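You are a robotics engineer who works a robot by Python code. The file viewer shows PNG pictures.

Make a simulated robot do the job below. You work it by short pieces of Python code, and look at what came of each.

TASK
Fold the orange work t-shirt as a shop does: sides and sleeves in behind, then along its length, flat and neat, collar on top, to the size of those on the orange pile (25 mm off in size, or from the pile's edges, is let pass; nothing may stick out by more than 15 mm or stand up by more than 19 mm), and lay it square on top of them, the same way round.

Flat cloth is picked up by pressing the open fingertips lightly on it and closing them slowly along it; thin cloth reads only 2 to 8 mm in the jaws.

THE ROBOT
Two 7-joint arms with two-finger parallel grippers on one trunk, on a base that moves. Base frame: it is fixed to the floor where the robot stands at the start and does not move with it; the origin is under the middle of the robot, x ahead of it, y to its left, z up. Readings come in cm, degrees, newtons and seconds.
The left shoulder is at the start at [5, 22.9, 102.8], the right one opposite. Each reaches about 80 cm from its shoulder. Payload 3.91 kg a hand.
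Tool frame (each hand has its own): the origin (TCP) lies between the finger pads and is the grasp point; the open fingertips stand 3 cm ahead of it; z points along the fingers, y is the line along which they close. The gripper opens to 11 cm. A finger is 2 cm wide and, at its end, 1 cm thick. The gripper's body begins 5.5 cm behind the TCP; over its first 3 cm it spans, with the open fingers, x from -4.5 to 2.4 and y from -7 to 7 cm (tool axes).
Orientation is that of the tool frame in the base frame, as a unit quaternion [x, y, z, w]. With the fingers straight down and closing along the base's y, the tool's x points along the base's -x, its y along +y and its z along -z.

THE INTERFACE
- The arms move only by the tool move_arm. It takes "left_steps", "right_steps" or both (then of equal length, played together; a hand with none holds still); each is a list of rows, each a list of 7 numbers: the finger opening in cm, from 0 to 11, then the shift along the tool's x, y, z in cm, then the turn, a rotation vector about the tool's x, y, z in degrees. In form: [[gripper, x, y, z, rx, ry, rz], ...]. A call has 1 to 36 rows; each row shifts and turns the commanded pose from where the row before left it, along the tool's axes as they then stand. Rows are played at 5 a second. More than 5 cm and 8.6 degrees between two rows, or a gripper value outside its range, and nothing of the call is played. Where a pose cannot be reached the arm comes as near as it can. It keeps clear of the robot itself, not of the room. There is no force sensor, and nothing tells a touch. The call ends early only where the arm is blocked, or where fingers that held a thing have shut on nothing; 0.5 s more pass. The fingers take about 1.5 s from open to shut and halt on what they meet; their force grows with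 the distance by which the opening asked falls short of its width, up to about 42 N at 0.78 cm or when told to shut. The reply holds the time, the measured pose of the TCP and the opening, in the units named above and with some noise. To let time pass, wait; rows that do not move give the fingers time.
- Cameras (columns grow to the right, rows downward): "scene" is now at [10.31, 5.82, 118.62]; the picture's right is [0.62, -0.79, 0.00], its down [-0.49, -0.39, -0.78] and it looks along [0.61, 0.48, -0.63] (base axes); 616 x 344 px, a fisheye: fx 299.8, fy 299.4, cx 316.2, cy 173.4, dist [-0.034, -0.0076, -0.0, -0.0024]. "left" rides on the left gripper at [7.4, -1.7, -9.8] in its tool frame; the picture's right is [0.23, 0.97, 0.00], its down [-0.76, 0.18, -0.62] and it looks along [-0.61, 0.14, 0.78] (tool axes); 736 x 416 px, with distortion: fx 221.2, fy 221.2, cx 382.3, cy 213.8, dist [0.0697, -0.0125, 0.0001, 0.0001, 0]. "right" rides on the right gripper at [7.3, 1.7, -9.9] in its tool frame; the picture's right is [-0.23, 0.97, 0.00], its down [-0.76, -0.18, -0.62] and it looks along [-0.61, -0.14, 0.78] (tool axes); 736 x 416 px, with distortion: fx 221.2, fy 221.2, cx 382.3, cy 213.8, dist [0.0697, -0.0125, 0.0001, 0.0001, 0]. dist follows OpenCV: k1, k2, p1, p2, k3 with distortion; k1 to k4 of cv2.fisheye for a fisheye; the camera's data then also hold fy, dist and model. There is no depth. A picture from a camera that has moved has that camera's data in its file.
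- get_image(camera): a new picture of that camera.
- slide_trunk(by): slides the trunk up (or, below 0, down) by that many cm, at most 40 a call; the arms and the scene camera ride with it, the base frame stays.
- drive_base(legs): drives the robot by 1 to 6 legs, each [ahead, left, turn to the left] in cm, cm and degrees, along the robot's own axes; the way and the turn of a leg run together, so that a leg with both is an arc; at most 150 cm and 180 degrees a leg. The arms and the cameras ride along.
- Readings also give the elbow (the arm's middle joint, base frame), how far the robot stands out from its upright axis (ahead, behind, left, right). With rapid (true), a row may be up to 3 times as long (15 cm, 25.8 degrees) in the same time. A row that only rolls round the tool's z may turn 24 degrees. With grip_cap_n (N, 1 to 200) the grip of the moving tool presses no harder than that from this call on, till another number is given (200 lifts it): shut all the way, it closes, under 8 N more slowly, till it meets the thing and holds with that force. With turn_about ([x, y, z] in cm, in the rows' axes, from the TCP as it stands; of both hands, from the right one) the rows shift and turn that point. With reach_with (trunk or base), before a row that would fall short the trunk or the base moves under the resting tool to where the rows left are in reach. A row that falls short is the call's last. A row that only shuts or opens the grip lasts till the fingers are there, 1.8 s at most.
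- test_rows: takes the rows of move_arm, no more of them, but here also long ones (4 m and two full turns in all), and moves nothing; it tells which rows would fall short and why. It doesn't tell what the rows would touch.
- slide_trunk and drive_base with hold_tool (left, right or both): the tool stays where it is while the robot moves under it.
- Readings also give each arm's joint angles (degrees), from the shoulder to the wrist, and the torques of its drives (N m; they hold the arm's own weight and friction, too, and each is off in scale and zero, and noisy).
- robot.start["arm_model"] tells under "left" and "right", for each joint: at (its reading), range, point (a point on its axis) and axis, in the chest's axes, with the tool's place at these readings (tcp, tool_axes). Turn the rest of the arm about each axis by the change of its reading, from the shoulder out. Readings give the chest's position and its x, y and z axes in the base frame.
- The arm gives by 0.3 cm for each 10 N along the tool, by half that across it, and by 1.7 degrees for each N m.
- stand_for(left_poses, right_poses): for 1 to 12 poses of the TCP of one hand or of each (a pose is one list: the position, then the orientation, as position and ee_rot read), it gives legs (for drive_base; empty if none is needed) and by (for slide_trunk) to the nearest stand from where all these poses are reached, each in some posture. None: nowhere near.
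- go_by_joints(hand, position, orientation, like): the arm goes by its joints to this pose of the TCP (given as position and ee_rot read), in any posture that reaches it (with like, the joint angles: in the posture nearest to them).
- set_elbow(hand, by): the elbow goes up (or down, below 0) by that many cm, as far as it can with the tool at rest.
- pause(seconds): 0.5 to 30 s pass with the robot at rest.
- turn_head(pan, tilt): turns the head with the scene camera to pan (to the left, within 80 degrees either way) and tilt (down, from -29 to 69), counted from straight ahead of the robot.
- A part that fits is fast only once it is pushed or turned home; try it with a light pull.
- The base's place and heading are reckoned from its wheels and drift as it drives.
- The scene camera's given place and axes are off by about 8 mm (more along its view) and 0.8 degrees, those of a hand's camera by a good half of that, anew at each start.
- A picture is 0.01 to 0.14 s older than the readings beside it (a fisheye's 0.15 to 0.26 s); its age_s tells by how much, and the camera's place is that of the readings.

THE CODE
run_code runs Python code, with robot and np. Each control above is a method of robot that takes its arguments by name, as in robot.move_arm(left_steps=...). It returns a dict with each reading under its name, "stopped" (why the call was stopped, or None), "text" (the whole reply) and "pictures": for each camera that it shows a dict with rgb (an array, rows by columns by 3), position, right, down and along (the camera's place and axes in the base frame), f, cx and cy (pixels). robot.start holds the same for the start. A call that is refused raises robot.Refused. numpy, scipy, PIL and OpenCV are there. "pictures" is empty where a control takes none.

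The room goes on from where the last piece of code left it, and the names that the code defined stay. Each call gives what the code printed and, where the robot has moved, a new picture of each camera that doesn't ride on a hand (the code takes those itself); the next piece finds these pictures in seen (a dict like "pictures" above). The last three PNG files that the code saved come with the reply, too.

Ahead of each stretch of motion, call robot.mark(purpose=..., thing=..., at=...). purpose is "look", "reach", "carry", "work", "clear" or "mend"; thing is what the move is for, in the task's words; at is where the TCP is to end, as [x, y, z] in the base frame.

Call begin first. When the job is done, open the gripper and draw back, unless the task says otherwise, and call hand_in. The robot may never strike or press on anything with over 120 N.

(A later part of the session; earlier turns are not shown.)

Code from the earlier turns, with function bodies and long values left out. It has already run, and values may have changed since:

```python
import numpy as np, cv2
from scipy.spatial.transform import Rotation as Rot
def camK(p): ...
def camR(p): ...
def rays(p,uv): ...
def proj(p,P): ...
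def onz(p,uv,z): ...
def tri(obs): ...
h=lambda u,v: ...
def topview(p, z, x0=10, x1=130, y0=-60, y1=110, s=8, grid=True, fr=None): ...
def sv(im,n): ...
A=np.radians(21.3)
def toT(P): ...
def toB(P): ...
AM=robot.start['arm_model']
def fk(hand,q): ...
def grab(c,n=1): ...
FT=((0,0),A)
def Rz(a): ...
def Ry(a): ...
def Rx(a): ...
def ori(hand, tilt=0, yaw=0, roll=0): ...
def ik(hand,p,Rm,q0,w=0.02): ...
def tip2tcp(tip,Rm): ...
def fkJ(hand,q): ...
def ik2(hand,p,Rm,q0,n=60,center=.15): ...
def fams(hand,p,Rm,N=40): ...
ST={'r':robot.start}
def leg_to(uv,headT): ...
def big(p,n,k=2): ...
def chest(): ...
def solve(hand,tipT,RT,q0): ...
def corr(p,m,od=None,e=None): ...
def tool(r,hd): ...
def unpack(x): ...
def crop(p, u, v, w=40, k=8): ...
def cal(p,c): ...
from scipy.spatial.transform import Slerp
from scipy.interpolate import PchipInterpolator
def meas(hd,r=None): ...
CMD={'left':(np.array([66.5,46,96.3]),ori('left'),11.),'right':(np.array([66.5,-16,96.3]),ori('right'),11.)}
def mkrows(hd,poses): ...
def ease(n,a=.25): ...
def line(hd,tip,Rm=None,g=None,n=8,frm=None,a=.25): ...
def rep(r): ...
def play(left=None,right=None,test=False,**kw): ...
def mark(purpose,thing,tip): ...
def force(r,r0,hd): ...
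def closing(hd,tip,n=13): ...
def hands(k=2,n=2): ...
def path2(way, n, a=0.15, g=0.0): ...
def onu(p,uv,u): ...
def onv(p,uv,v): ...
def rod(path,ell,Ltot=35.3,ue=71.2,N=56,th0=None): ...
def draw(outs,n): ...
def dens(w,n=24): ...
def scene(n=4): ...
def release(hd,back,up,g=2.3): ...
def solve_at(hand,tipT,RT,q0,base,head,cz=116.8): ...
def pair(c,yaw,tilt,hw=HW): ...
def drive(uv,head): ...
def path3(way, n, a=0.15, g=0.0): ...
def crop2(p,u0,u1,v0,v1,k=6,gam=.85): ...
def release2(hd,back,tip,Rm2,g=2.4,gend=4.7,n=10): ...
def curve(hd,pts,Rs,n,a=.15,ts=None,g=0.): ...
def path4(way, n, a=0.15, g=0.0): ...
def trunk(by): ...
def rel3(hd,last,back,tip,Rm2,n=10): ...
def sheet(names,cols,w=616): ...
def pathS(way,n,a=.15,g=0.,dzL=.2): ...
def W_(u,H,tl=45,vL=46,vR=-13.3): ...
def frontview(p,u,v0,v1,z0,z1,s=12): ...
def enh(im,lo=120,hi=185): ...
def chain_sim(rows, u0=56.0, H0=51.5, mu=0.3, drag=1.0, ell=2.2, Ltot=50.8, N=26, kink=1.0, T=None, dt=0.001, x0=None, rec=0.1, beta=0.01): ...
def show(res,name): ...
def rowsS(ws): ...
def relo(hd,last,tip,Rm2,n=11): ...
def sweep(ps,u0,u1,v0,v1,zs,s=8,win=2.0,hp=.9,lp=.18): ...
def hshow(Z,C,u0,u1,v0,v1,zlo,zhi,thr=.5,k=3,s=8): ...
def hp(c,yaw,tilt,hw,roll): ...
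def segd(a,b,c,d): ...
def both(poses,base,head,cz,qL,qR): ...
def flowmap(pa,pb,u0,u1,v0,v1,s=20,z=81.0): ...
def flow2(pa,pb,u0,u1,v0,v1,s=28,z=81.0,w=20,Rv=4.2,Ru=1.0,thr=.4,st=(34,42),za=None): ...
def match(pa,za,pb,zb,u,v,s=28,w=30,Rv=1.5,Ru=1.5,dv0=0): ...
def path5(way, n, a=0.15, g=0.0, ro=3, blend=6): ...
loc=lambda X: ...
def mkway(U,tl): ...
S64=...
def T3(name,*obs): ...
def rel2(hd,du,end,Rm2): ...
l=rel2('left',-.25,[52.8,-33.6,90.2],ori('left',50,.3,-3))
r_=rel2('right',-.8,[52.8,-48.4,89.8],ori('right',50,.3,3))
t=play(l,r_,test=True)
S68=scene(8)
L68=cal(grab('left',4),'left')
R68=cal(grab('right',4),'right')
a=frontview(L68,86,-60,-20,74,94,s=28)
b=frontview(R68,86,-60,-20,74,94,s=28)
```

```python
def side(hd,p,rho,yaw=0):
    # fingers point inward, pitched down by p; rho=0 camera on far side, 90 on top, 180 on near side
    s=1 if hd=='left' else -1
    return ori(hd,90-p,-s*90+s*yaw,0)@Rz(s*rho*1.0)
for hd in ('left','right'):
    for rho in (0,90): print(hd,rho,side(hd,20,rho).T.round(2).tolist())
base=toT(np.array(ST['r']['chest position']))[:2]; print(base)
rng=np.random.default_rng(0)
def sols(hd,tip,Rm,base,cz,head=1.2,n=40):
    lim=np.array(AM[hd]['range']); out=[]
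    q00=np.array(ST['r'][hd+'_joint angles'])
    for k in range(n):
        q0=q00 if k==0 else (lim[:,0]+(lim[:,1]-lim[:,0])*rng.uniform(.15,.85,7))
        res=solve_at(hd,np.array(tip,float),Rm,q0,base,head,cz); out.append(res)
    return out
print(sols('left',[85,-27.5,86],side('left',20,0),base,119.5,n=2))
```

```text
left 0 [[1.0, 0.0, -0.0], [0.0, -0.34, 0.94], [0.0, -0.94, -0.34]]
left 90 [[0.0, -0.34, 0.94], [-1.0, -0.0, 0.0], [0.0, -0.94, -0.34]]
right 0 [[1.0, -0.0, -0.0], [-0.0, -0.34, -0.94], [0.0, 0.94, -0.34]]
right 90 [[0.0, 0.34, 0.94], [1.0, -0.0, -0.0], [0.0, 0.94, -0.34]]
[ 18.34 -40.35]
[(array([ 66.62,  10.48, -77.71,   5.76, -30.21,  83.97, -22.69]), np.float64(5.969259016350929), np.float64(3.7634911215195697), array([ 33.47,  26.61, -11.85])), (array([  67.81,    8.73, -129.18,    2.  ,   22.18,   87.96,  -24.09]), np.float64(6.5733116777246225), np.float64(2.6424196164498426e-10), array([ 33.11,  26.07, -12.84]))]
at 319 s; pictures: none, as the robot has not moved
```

```python
def follow(hd,poses,q0,base,cz,head=1.2):
    q=np.array(q0,float); worst=0; mm=999; Q=[]
    for t,Rm in poses:
        q,e,m,el=solve_at(hd,np.array(t,float),Rm,q,base,head,cz); worst=max(worst,e); mm=min(mm,m); Q.append((q.round().astype(int).tolist(),round(e,1),round(el[2]+cz)))
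    return worst,mm,Q
def interp(a,b,n):
    sl=Slerp([0,1],Rot.from_matrix([a[1],b[1]])); return [(np.array(a[0])+(np.array(b[0])-np.array(a[0]))*s,sl(s).as_matrix()) for s in np.linspace(0,1,n+1)[1:]]
for hd,v in (('left',-27.5),('right',-53.8)):
  for bu in (18.3,23):
    for cz in (112,104,98):
      for p,yw in ((25,0),(25,15)):
        P=interp(CMD[hd][:2],([85,v,86],side(hd,p,0,yw)),6)
        P+=[([71.5+13.5*np.cos(a),v,86+2*a/np.pi+13*np.sin(a)],side(hd,p,np.degrees(a),yw*np.cos(a/2))) for a in np.linspace(0,np.pi,7)[1:]]
        w,mm,Q=follow(hd,P,ST['r'][hd+'_joint angles'],[bu,base[1]],cz)
        print(hd,bu,cz,p,yw,'err',round(w,1),'margin',round(mm),Q[5],Q[-1])
```

```text
left 18.3 112 25 0 err 124.8 margin 0 ([75, 8, -99, 2, -14, 89, -17], np.float64(3.6), 104) ([-48, -23, -138, 2, -113, 87, -172], np.float64(107.5), 94)
left 18.3 112 25 15 err 0.0 margin 1 ([76, 21, -99, 28, -14, 64, -9], np.float64(0.0), 104) ([22, 51, -30, 107, -67, 67, -158], np.float64(0.0), 94)
left 18.3 104 25 0 err 63.3 margin 0 ([80, 10, -42, 6, 107, -93, -172], np.float64(7.3), 100) ([22, 18, 5, 113, 91, -106, -172], np.float64(63.3), 77)
left 18.3 104 25 15 err 63.1 margin 0 ([65, 21, -38, 42, 105, -75, -165], np.float64(0.0), 93) ([22, 18, 5, 113, 91, -105, -172], np.float64(63.1), 78)
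left 18.3 98 25 0 err 58.6 margin 0 ([87, 9, -45, 3, 110, -96, -172], np.float64(5.8), 98) ([31, 14, 8, 114, 92, -113, -172], np.float64(58.6), 73)
left 18.3 98 25 15 err 58.6 margin 0 ([71, 24, -43, 45, 109, -75, -158], np.float64(0.0), 90) ([31, 14, 8, 115, 92, -113, -172], np.float64(58.6), 73)
left 23 112 25 0 err 5.5 margin 0 ([75, 19, -95, 22, -20, 81, -15], np.float64(0.0), 104) ([13, 58, -26, 117, -65, 61, -158], np.float64(0.0), 96)
left 23 112 25 15 err 5.0 margin 0 ([78, 35, -103, 56, -12, 50, -8], np.float64(0.0), 106) ([13, 58, -26, 117, -65, 61, -158], np.float64(0.0), 96)
left 23 104 25 0 err 61.6 margin 0 ([66, 19, -34, 38, 104, -91, -172], np.float64(0.4), 93) ([15, 15, 11, 123, 92, -110, -172], np.float64(61.6), 76)
left 23 104 25 15 err 61.5 margin 0 ([57, 31, -42, 64, 109, -68, -155], np.float64(0.0), 91) ([16, 15, 10, 123, 91, -110, -172], np.float64(61.5), 76)
left 23 98 25 0 err 55.8 margin 0 ([71, 22, -39, 42, 109, -91, -166], np.float64(0.0), 90) ([35, 4, 14, 114, 100, -115, -172], np.float64(55.8), 74)
left 23 98 25 15 err 55.9 margin 0 ([65, 34, -46, 67, 112, -69, -149], np.float64(0.0), 88) ([32, 5, 14, 118, 98, -115, -172], np.float64(55.9), 73)
right 18.3 112 25 0 err 2.9 margin 0 ([75, 12, -98, 2, -15, 90, -18], np.float64(2.9), 104) ([17, 54, -24, 109, -65, 66, -159], np.float64(0.0), 94)
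right 18.3 112 25 15 err 1.3 margin 0 ([76, 28, -99, 35, -14, 61, -9], np.float64(0.0), 105) ([16, 53, -23, 109, -66, 67, -158], np.float64(0.0), 94)
right 18.3 104 25 0 err 63.1 margin 0 ([81, 12, -40, 3, 105, -95, -172], np.float64(8.0), 101) ([20, 18, 10, 114, 92, -108, -172], np.float64(63.1), 77)
right 18.3 104 25 15 err 63.0 margin 0 ([63, 26, -37, 47, 105, -75, -163], np.float64(0.0), 92) ([20, 18, 10, 115, 91, -108, -172], np.float64(63.0), 77)
right 18.3 98 25 0 err 58.2 margin 0 ([80, 17, -40, 19, 107, -95, -172], np.float64(2.6), 94) ([30, 14, 13, 116, 92, -115, -172], np.float64(58.2), 73)
right 18.3 98 25 15 err 58.2 margin 0 ([69, 29, -42, 50, 109, -75, -156], np.float64(0.0), 89) ([30, 14, 13, 116, 93, -115, -172], np.float64(58.2), 73)
right 23 112 25 0 err 7.7 margin 0 ([75, 26, -95, 31, -20, 78, -14], np.float64(0.0), 104) ([5, 59, -18, 118, -65, 62, -159], np.float64(0.0), 96)
right 23 112 25 15 err 7.2 margin 0 ([78, 40, -102, 60, -13, 49, -8], np.float64(0.0), 106) ([5, 59, -18, 118, -64, 61, -159], np.float64(0.0), 96)
right 23 104 25 0 err 61.3 margin 0 ([63, 24, -32, 43, 105, -90, -171], np.float64(0.0), 92) ([14, 13, 16, 125, 91, -114, -172], np.float64(61.3), 75)
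right 23 104 25 15 err 61.4 margin 0 ([55, 36, -40, 67, 110, -68, -155], np.float64(0.0), 90) ([14, 13, 16, 125, 92, -114, -172], np.float64(61.4), 75)
right 23 98 25 0 err 55.8 margin 0 ([69, 27, -37, 47, 110, -91, -164], np.float64(0.0), 89) ([44, -1, 21, 102, 110, -115, -172], np.float64(55.8), 77)
right 23 98 25 15 err 55.6 margin 0 ([63, 39, -44, 70, 113, -68, -149], np.float64(0.0), 88) ([40, 1, 20, 106, 107, -115, -172], np.float64(55.6), 76)
at 319 s; pictures: none, as the robot has not moved
```

```python
DT=7.5
RL=side('left',28,0,15); RR=side('right',28,0,15)
def mid(R0,R1,s): return Slerp([0,1],Rot.from_matrix([R0,R1]))(s).as_matrix()
def withg(ps,g0,g1): 
    n=len(ps); return [(p[0],p[1],g0+(g1-g0)*min(1,(i+1)/(n*.7))) for i,p in enumerate(ps)]
l=curve('left',[[60,-27,95],[73,-22.5,96.8],[83.8,-22.2,88.8+DT]],[mid(CMD['left'][1],RL,.3),mid(CMD['left'][1],RL,.68),RL],18,a=.22,ts=[0,.28,.65,1])
r_=curve('right',[[60,-55,94.5],[73.5,-59,96],[84.6,-59.2,87.8+DT]],[mid(CMD['right'][1],RR,.3),mid(CMD['right'][1],RR,.68),RR],18,a=.22,ts=[0,.28,.65,1])
l=withg(l,2.1,5.4); r_=withg(r_,2.1,4.6)
t=play(l,r_,test=True)
for hd,ps in (('left',l),('right',r_)):
    w,mm,Q=follow(hd,[p[:2] for p in ps],ST['r'][hd+'_joint angles'],base,119.5); print(hd,w,mm,Q[-1])
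```

```text
right hand would fall short: row 4, 5 (row 4: joint 4 at its end (1 is at the shoulder); short by 2.7 cm and 5.0 degrees; another posture of the arm reaches the last pose; with reach_with the robot looks for a place from which the rows are in reach)
left 0.42167232017273887 0.0 ([61, 22, -29, 37, 97, -81, -172], np.float64(0.0), 107)
right 2.1378556990825723 0.0 ([60, 24, -26, 35, 96, -81, -172], np.float64(0.8), 107)
at 319 s; pictures: scene
```

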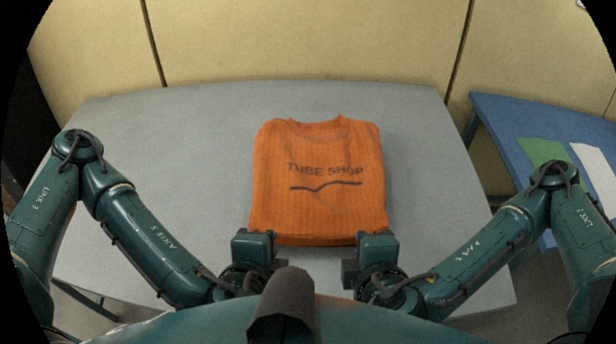

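```python
def fkT(hd,q,base,cz,head=1.2):
    T,Rm,pts,J=fkJ(hd,q); Rc=Rz(head); c=np.array([base[0],base[1],cz]); Rm=Rc@Rm
    return c+Rc@T+3*Rm[:,2],Rm,c+pts@Rc.T
def jpath(hd,goal,qseed,n,g1,bump=(0,0,0),cz=119.54,a=.22):
    q0=np.array(ST['r'][hd+'_joint angles']); q1,e,m,el=solve_at(hd,np.array(goal[0],float),goal[1],qseed,base,1.2,cz); print(hd,'goal q',q1.round(),round(e,2))
    t0,R0,_=fkT(hd,q0,base,cz); dt=CMD[hd][0]-t0; dr=Rot.from_matrix(CMD[hd][1]@R0.T).as_rotvec(); out=[]
    for s in ease(n,a):
        t,Rm,_=fkT(hd,q0+(q1-q0)*s,base,cz); out.append((t+(1-s)*dt+np.array(bump)*np.sin(np.pi*s),Rot.from_rotvec((1-s)*dr).as_matrix()@Rm,CMD[hd][2]+(g1-CMD[hd][2])*min(1,s*1.4)))
    return out
l=jpath('left',([83.8,-22.2,88.8+DT],RL),[76,21,-99,30,-14,64,-9],18,5.4)
r_=jpath('right',([84.6,-59.2,87.8+DT],RR),[76,25,-99,30,-14,64,-9],18,4.6)
for a,b in zip(l,r_): print(a[0].round(1),a[1][:,2].round(2),b[0].round(1))
def rollrows(hd,frm,v,n=6):
    P=[]
    for a in np.linspace(0,np.pi,n+1)[1:]:
        P.append((np.array([71.5+13.5*np.cos(a),v,86+DT+3*a/np.pi+10*np.sin(a)]),side(hd,28,np.degrees(a),15*np.cos(a/2)),0.))
    return P
t=play(l+rollrows('left',l[-1],-28,12),r_+rollrows('right',r_[-1],-53.5,12),test=True)
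```

```text
left goal q [ 78.  31. -93.  37. -23.  66.  -3.] 0.0
right goal q [ 77.  33. -93.  35. -23.  67.  -5.] 0.0
[ 53.2 -34.   90. ] [ 0.77 -0.06 -0.64] [ 53.3 -48.   89.6]
[ 54.6 -35.2  89.6] [ 0.77 -0.1  -0.64] [ 54.7 -46.9  89.1]
[ 56.9 -37.1  89. ] [ 0.77 -0.16 -0.62] [ 57.1 -45.1  88.4]
[ 60.3 -39.4  88.7] [ 0.77 -0.24 -0.6 ] [ 60.6 -43.   87.7]
[ 64.2 -41.5  88.7] [ 0.76 -0.33 -0.56] [ 64.6 -41.1  87.3]
[ 68.1 -42.9  89.2] [ 0.75 -0.42 -0.51] [ 68.5 -39.8  87.4]
[ 71.8 -43.6  90. ] [ 0.73 -0.5  -0.47] [ 72.3 -39.2  87.7]
[ 75.1 -43.6  90.9] [ 0.7  -0.57 -0.43] [ 75.7 -39.3  88.3]
[ 78.1 -42.9  91.9] [ 0.66 -0.63 -0.4 ] [ 78.7 -39.9  88.9]
[ 80.7 -41.6  92.8] [ 0.62 -0.69 -0.38] [ 81.3 -41.2  89.7]
[ 82.7 -39.6  93.6] [ 0.56 -0.74 -0.38] [ 83.4 -43.1  90.5]
[ 84.2 -37.   94.3] [ 0.51 -0.77 -0.38] [ 84.9 -45.6  91.3]
[ 85.1 -33.9  94.9] [ 0.44 -0.8  -0.4 ] [ 85.8 -48.5  92.2]
[ 85.3 -30.3  95.3] [ 0.38 -0.82 -0.42] [ 86.1 -51.8  93.1]
[ 85.  -26.9  95.7] [ 0.31 -0.84 -0.44] [ 85.8 -54.9  94. ]
[ 84.5 -24.3  96. ] [ 0.27 -0.85 -0.46] [ 85.2 -57.3  94.7]
[ 84.  -22.7  96.2] [ 0.24 -0.85 -0.47] [ 84.8 -58.7  95.1]
[ 83.8 -22.2  96.3] [ 0.23 -0.85 -0.47] [ 84.6 -59.2  95.3]
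every row is in reach
at 319 s; pictures: scene
```

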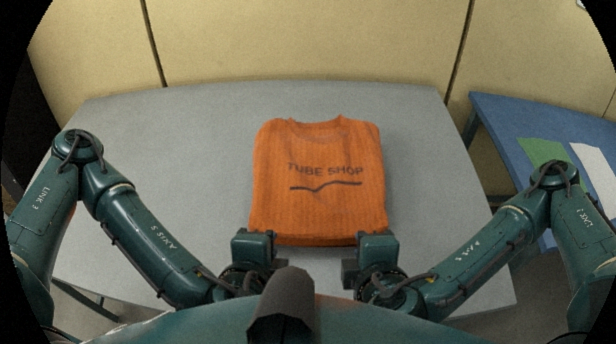

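```python
from scipy.optimize import least_squares
def jpath2(hd,pts,ts,Rgoal,qseed,n,g1,cz=119.54,a=.22,wr=lambda s:s):
    q0=np.array(ST['r'][hd+'_joint angles']); q1,e,m,el=solve_at(hd,np.array(pts[-1],float),Rgoal,qseed,base,1.2,cz)
    t0,R0,_=fkT(hd,q0,base,cz); dt=CMD[hd][0]-t0; dr=Rot.from_matrix(CMD[hd][1]@R0.T).as_rotvec(); out=[];Q=[]
    P=PchipInterpolator(ts,np.array([t0]+pts)); rg=np.array(AM[hd]['range'])
    for s in np.minimum(ease(n,a),1):
        qi=q0+(q1-q0)*s; qi[4:]=(q0+(q1-q0)*wr(s))[4:]
        f=lambda x:np.r_[fkT(hd,np.r_[x,qi[4:]],base,cz)[0]-P(s),.01*(x-qi[:4]),.03*(x[2]-qi[2])]
        x=least_squares(f,np.clip(qi[:4],rg[:4,0]+1,rg[:4,1]-1),bounds=(rg[:4,0],rg[:4,1])).x; q=np.r_[x,qi[4:]]; Q.append(q)
        t,Rm,_=fkT(hd,q,base,cz); out.append((t+(1-s)*dt,Rot.from_rotvec((1-s)*dr).as_matrix()@Rm,CMD[hd][2]+(g1-CMD[hd][2])*min(1,s*1.4)))
    out[-1]=(np.array(pts[-1],float),Rgoal,g1)
    return out,np.array(Q)
l,Ql=jpath2('left',[[63,-31,94.5],[75,-26.5,96.5],[83.8,-22.2,88.8+DT]],[0,.3,.65,1],RL,[76,21,-99,30,-14,64,-9],20,5.4)
r_,Qr=jpath2('right',[[63,-50.5,94],[75.5,-55,95.7],[84.6,-59.2,87.8+DT]],[0,.3,.65,1],RR,[76,25,-99,30,-14,64,-9],20,4.6)
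for a,b,q in zip(l,r_,Ql): print(a[0].round(1),a[1][:,2].round(2),a[1][:,0].round(2),b[0].round(1),q.round())
print(np.abs(np.array(mkrows('left',l))).max(0).round(1))
t=play(l+rollrows('left',l[-1],-28,12),r_+rollrows('right',r_[-1],-53.5,12),test=True)
```

```text
[ 53.  -33.6  90.3] [ 0.76 -0.06 -0.64] [ 0.04  1.   -0.04] [ 53.  -48.4  89.9] [  76.   23. -121.  139.    9. -102.   31.]
[ 53.7 -33.4  90.8] [ 0.76 -0.09 -0.64] [ 0.05  1.   -0.07] [ 53.7 -48.6  90.4] [  77.   26. -120.  140.    8.  -98.   30.]
[ 54.9 -33.2  91.4] [ 0.76 -0.14 -0.64] [ 0.08  0.99 -0.12] [ 54.9 -48.8  91. ] [  79.   30. -119.  140.    7.  -92.   29.]
[ 56.6 -32.8  92.3] [ 0.76 -0.2  -0.62] [ 0.11  0.98 -0.19] [ 56.6 -49.2  91.9] [  80.   36. -118.  140.    5.  -84.   27.]
[ 58.7 -32.3  93.3] [ 0.76 -0.28 -0.59] [ 0.16  0.96 -0.25] [ 58.7 -49.7  92.9] [  81.   43. -116.  139.    3.  -73.   25.]
[ 60.9 -31.8  94.1] [ 0.76 -0.35 -0.55] [ 0.22  0.93 -0.29] [ 60.9 -50.2  93.7] [  81.   48. -115.  137.    1.  -62.   23.]
[ 63.  -31.2  94.7] [ 0.75 -0.42 -0.51] [ 0.29  0.9  -0.32] [ 63.1 -50.8  94.3] [  81.   53. -113.  133.   -1.  -51.   21.]
[ 65.3 -30.4  95.3] [ 0.74 -0.48 -0.47] [ 0.37  0.87 -0.32] [ 65.4 -51.5  94.7] [  80.   56. -111.  129.   -3.  -41.   18.]
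[ 67.6 -29.6  95.7] [ 0.72 -0.54 -0.43] [ 0.45  0.84 -0.3 ] [ 67.8 -52.3  95.1] [  80.   58. -109.  123.   -5.  -30.   16.]
[ 69.9 -28.7  96.1] [ 0.7  -0.6  -0.39] [ 0.54  0.8  -0.27] [ 70.2 -53.1  95.4] [  80.   58. -108.  117.   -7.  -19.   14.]
[ 72.2 -27.8  96.4] [ 0.66 -0.66 -0.37] [ 0.62  0.75 -0.22] [ 72.6 -54.   95.7] [  79.   58. -106.  110.   -9.   -8.   12.]
[ 74.2 -26.9  96.6] [ 0.61 -0.71 -0.36] [ 0.7   0.69 -0.17] [ 74.7 -54.8  95.8] [  79.   57. -104.  102.  -11.    3.   10.]
[ 76.1 -26.1  96.6] [ 0.54 -0.75 -0.37] [ 0.78  0.62 -0.12] [ 76.7 -55.6  95.8] [  79.   54. -102.   93.  -13.   14.    7.]
[ 77.9 -25.3  96.6] [ 0.48 -0.79 -0.38] [ 0.84  0.54 -0.07] [ 78.5 -56.4  95.8] [  79.   51. -100.   84.  -16.   24.    5.]
[ 79.6 -24.5  96.5] [ 0.41 -0.82 -0.4 ] [ 0.89  0.46 -0.03] [ 80.3 -57.1  95.7] [ 79.  47. -99.  74. -18.  35.   3.]
[ 81.2 -23.6  96.5] [ 0.34 -0.84 -0.42] [ 0.93  0.38 -0.01] [ 81.9 -57.9  95.6] [ 78.  42. -97.  63. -20.  46.   1.]
[ 82.4 -23.   96.4] [ 0.28 -0.85 -0.44] [0.95 0.32 0.  ] [ 83.1 -58.5  95.5] [ 78.  38. -95.  52. -21.  55.  -1.]
[ 83.2 -22.6  96.4] [ 0.25 -0.85 -0.46] [0.96 0.28 0.  ] [ 84.  -58.9  95.4] [ 78.  34. -94.  44. -22.  61.  -2.]
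[ 83.6 -22.3  96.3] [ 0.23 -0.85 -0.47] [0.96 0.26 0.  ] [ 84.4 -59.1  95.3] [ 78.  32. -94.  39. -23.  64.  -3.]
[ 83.8 -22.2  96.3] [ 0.23 -0.85 -0.47] [ 0.97  0.26 -0.  ] [ 84.6 -59.2  95.3] [ 78.  31. -93.  37. -23.  66.  -3.]
[5.4 2.1 2.1 1.1 1.6 4.6 4.9]
every row is in reach
at 319 s; pictures: scene
```

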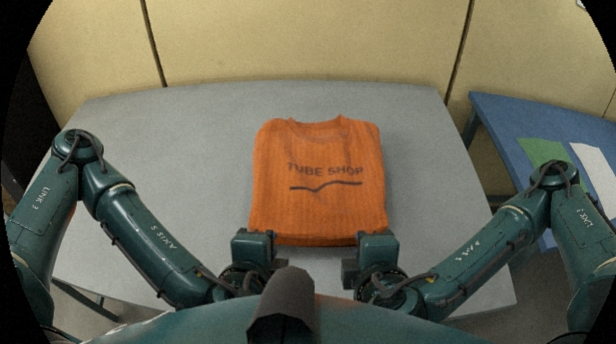

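```python
mark('mend','orange work t-shirt',[84,-41,88])
r=play(l,r_)
if r['stopped'] is None:
    trunk(-DT)
    S69=scene(); big(S69,'s',2); L69,R69=hands()
```

```text
t 323.3 stopped None chest z 119.48
  left tip [ 84.11 -22.04  96.18] err [ 0.31  0.16 -0.12] rot [-0.3 -0.6 -0.5] g 5.34 q [75, 29, -84, 34, -32, 69, -3] tq [18.41, 0.93, 4.17, 0.54, 0.83, -0.05, 0.04]
  right tip [ 84.78 -58.71  95.37] err [0.18 0.49 0.07] rot [ 0.2 -1.   0. ] g 4.6 q [74, 33, -83, 36, -31, 67, -3] tq [14.97, 1.53, 3.87, 0.13, 0.72, -0.03, 0.02]
t 324.8 stopped None chest z 112.13
  left tip [ 84.17 -21.99  88.81] err [0.37 0.21 0.01] rot [-0.2 -0.5 -0.4] g 5.34 q [75, 28, -82, 33, -33, 69, -2] tq [17.52, 0.05, 4.15, -0.22, 0.83, 0.03, -0.07]
  right tip [ 84.84 -58.73  88.03] err [0.24 0.47 0.23] rot [ 0.1 -0.9 -0.1] g 4.6 q [74, 33, -83, 36, -32, 67, -3] tq [15.13, 1.19, 3.86, 0.14, 0.73, -0.05, 0.06]
at 325 s; pictures: scene, s.png, l.png, r.png
```

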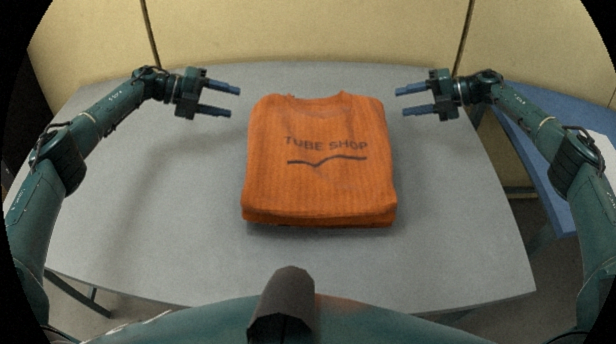

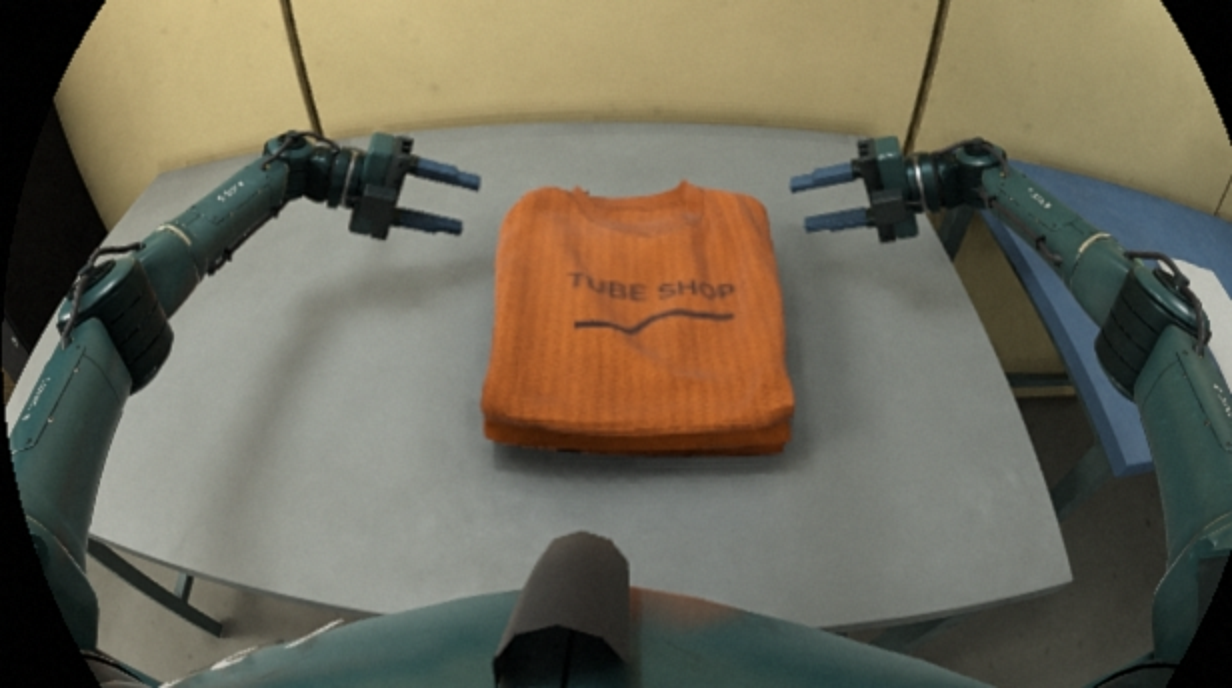

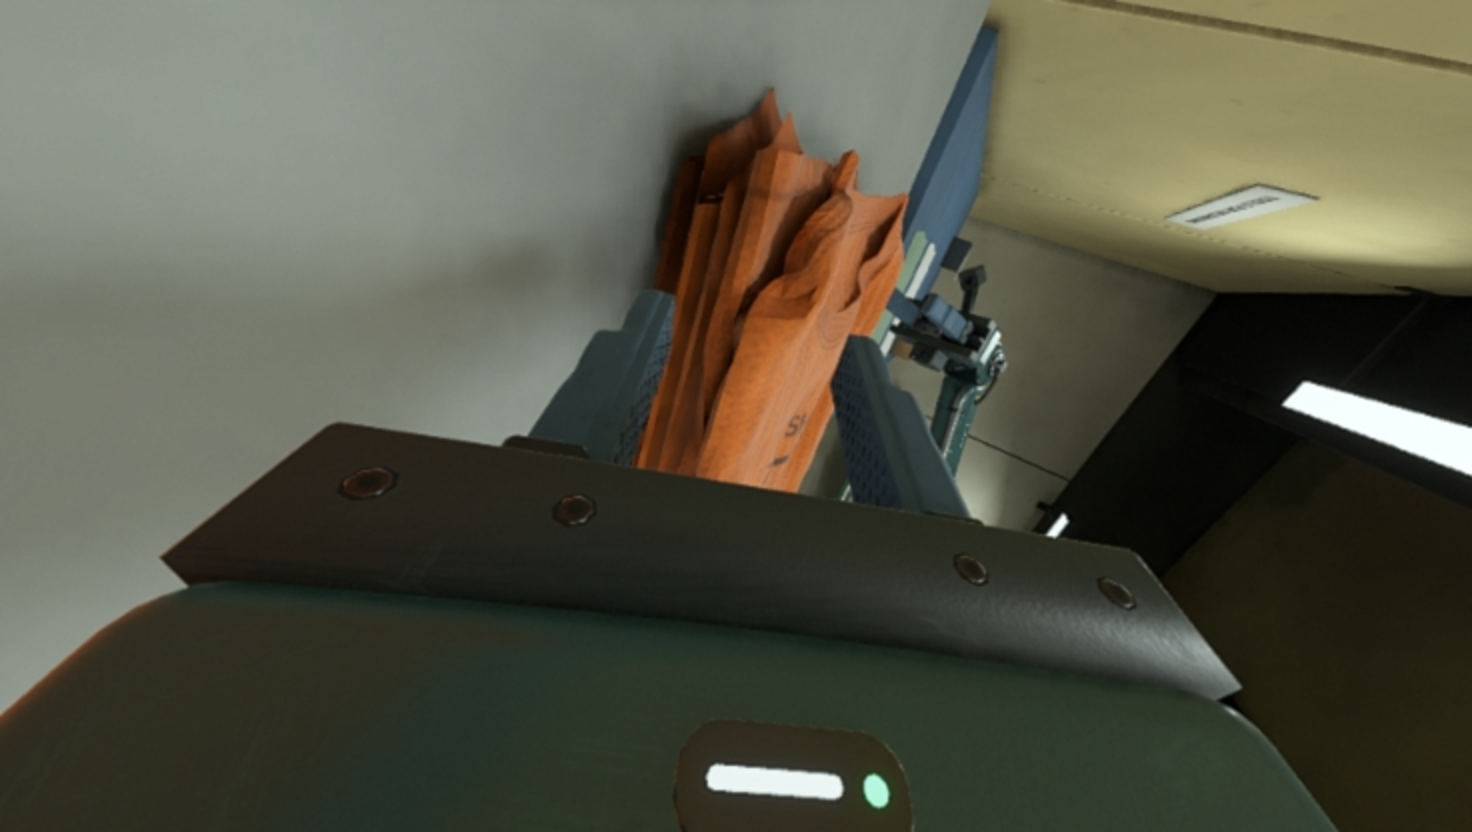

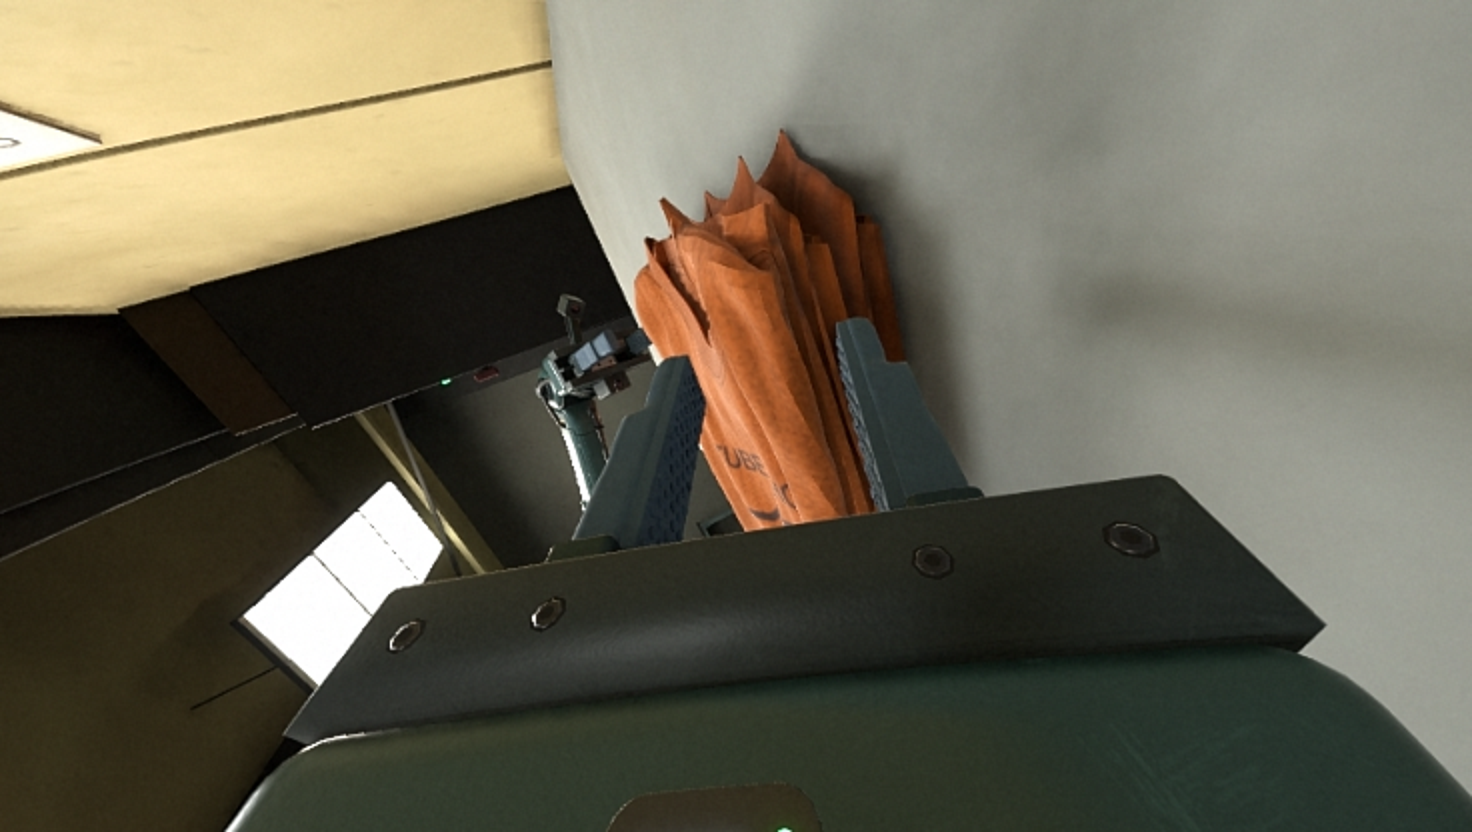

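```python
def sideview(p,v,u0,u1,z0,z1,s=30,flip=False,gam=.85):
    us=u0+(np.arange(int((u1-u0)*s))+.5)/s; zs=z1-(np.arange(int((z1-z0)*s))+.5)/s
    if flip: us=us[::-1]
    Z,U_=np.meshgrid(zs,us,indexing='ij'); P=np.c_[U_.ravel(),np.full(Z.size,v),Z.ravel()]@Rz(np.degrees(A)).T
    uv=proj(p,P).astype(np.float32); im=cv2.remap(np.ascontiguousarray(p['rgb']),uv[:,0].reshape(Z.shape),uv[:,1].reshape(Z.shape),cv2.INTER_CUBIC)
    im=np.clip((im/255.)**gam*255,0,255).astype(np.uint8); ov=im.copy()
    for z in range(int(np.ceil(z0/2)*2),int(z1)+1,2): r_=int((z1-z)*s); cv2.line(ov,(0,r_),(im.shape[1],r_),(0,255,255),1); cv2.putText(im,str(z),(2,r_-2),0,.5,(0,255,255),1)
    for u in range(int(np.ceil(u0/5)*5),int(u1)+1,5): c=int(((u1-u) if flip else (u-u0))*s); cv2.line(ov,(c,0),(c,im.shape[0]),(0,255,255),1); cv2.putText(im,str(u),(c+2,14),0,.5,(0,255,255),1)
    return cv2.addWeighted(im,.82,ov,.18,0)
L69=cal(grab('left',5),'left'); R69=cal(grab('right',5),'right'); S69=scene(8)
print(toT(L69['position']),toT(R69['position']))
sv(sideview(L69,-26.5,68,96,77,94,s=46,flip=True),'a'); sv(sideview(R69,-54.3,68,96,77,94,s=46),'b'); sv(crop2(S69,460,820,160,470,k=7),'c')
```

```text
[87.39 -8.93 93.63] [ 88.6  -72.02  92.57]
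at 325 s; pictures: a.png, b.png, c.png
```

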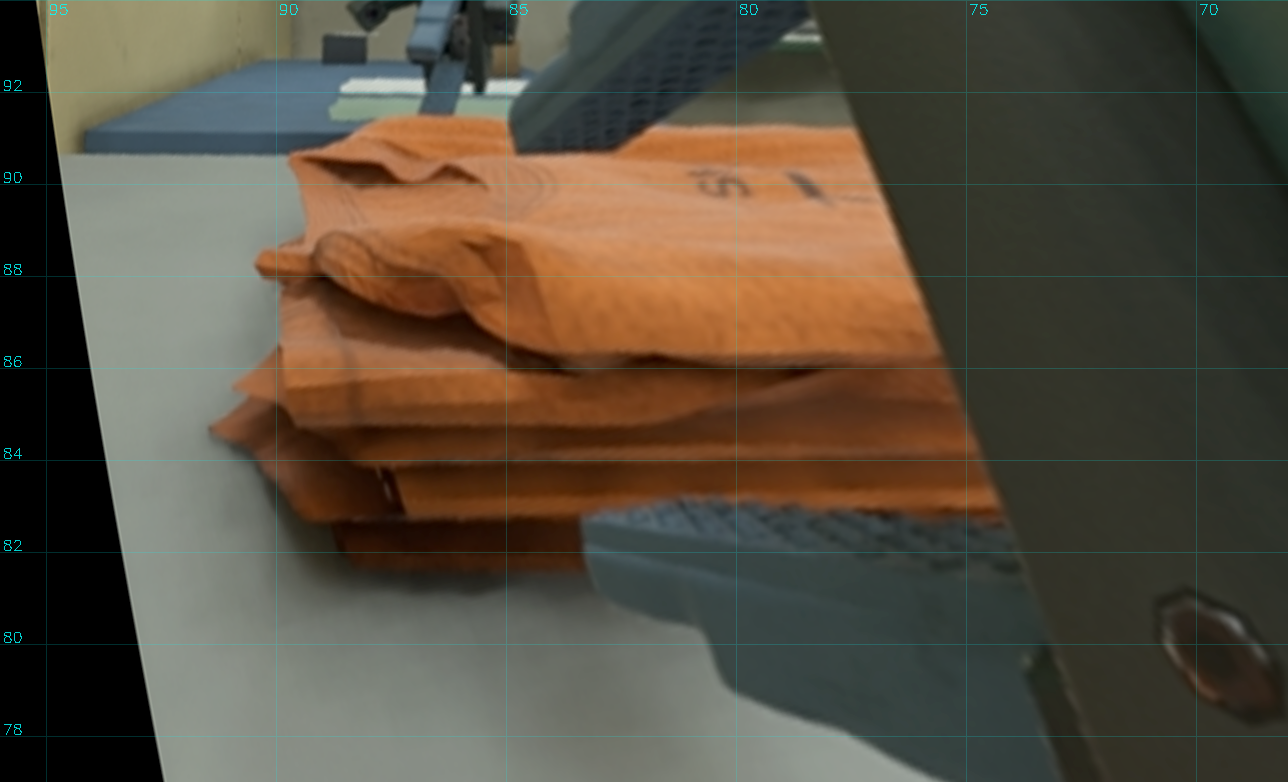

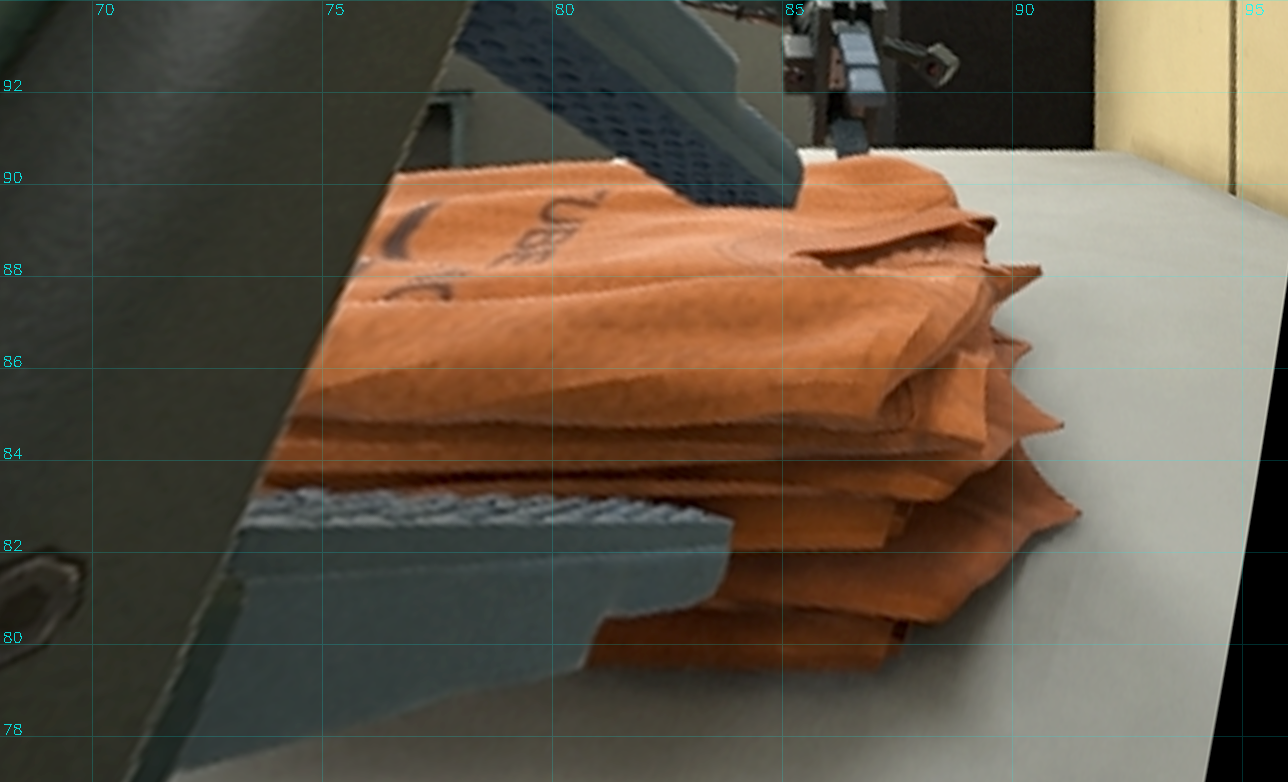

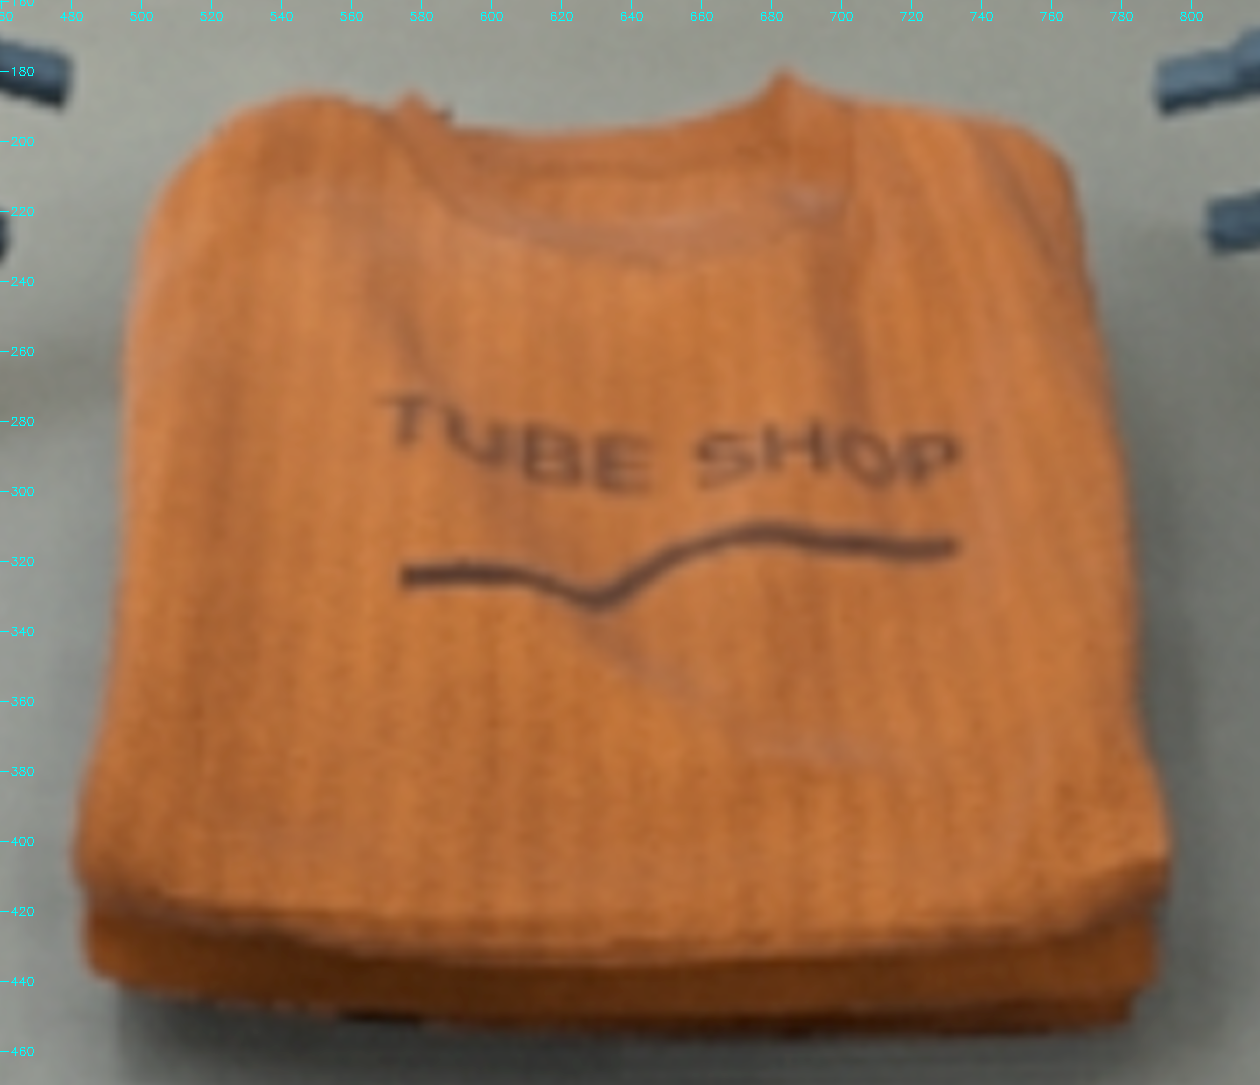

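```python
eL=np.array([.37,.21,0]); eR=np.array([.24,.47,.2])
PL=np.array([82.8,-28.5,87.65])-eL; PR=np.array([84.3,-52.95,86.45])-eR
l=curve('left',[PL+[-.3,3.6,.1],PL],[RL,RL],9,a=.3,ts=[0,.45,1]); r_=curve('right',[PR+[-.3,-3.6,0],PR],[RR,RR],9,a=.3,ts=[0,.45,1])
l=withg(l,5.4,5.0); r_=withg(r_,4.6,4.6)
t=play(l,r_,test=True)
if 'every row' in t['text']:
    mark('mend','orange work t-shirt',PL)
    r=play(l,r_); S70=scene(); L70,R70=hands()
    sv(crop2(S70,400,880,140,460,k=6),'a')
```

```text
every row is in reach
t 327.1 stopped None chest z 112.13
  left tip [ 82.74 -28.52  87.57] err [ 0.31  0.19 -0.08] rot [-0.2 -0.5 -0.4] g 5.04 q [73, 30, -84, 48, -35, 56, 4] tq [17.84, 0.81, 5.19, 0.62, 0.8, -0.07, -0.03]
  right tip [ 84.3  -52.94  86.36] err [0.24 0.48 0.11] rot [ 0.1 -0.9 -0.1] g 4.6 q [72, 32, -84, 44, -33, 58, 0] tq [15.4, 2.11, 4.54, 0.67, 0.63, -0.17, 0.08]
at 327 s; pictures: scene, l.png, r.png, a.png
```

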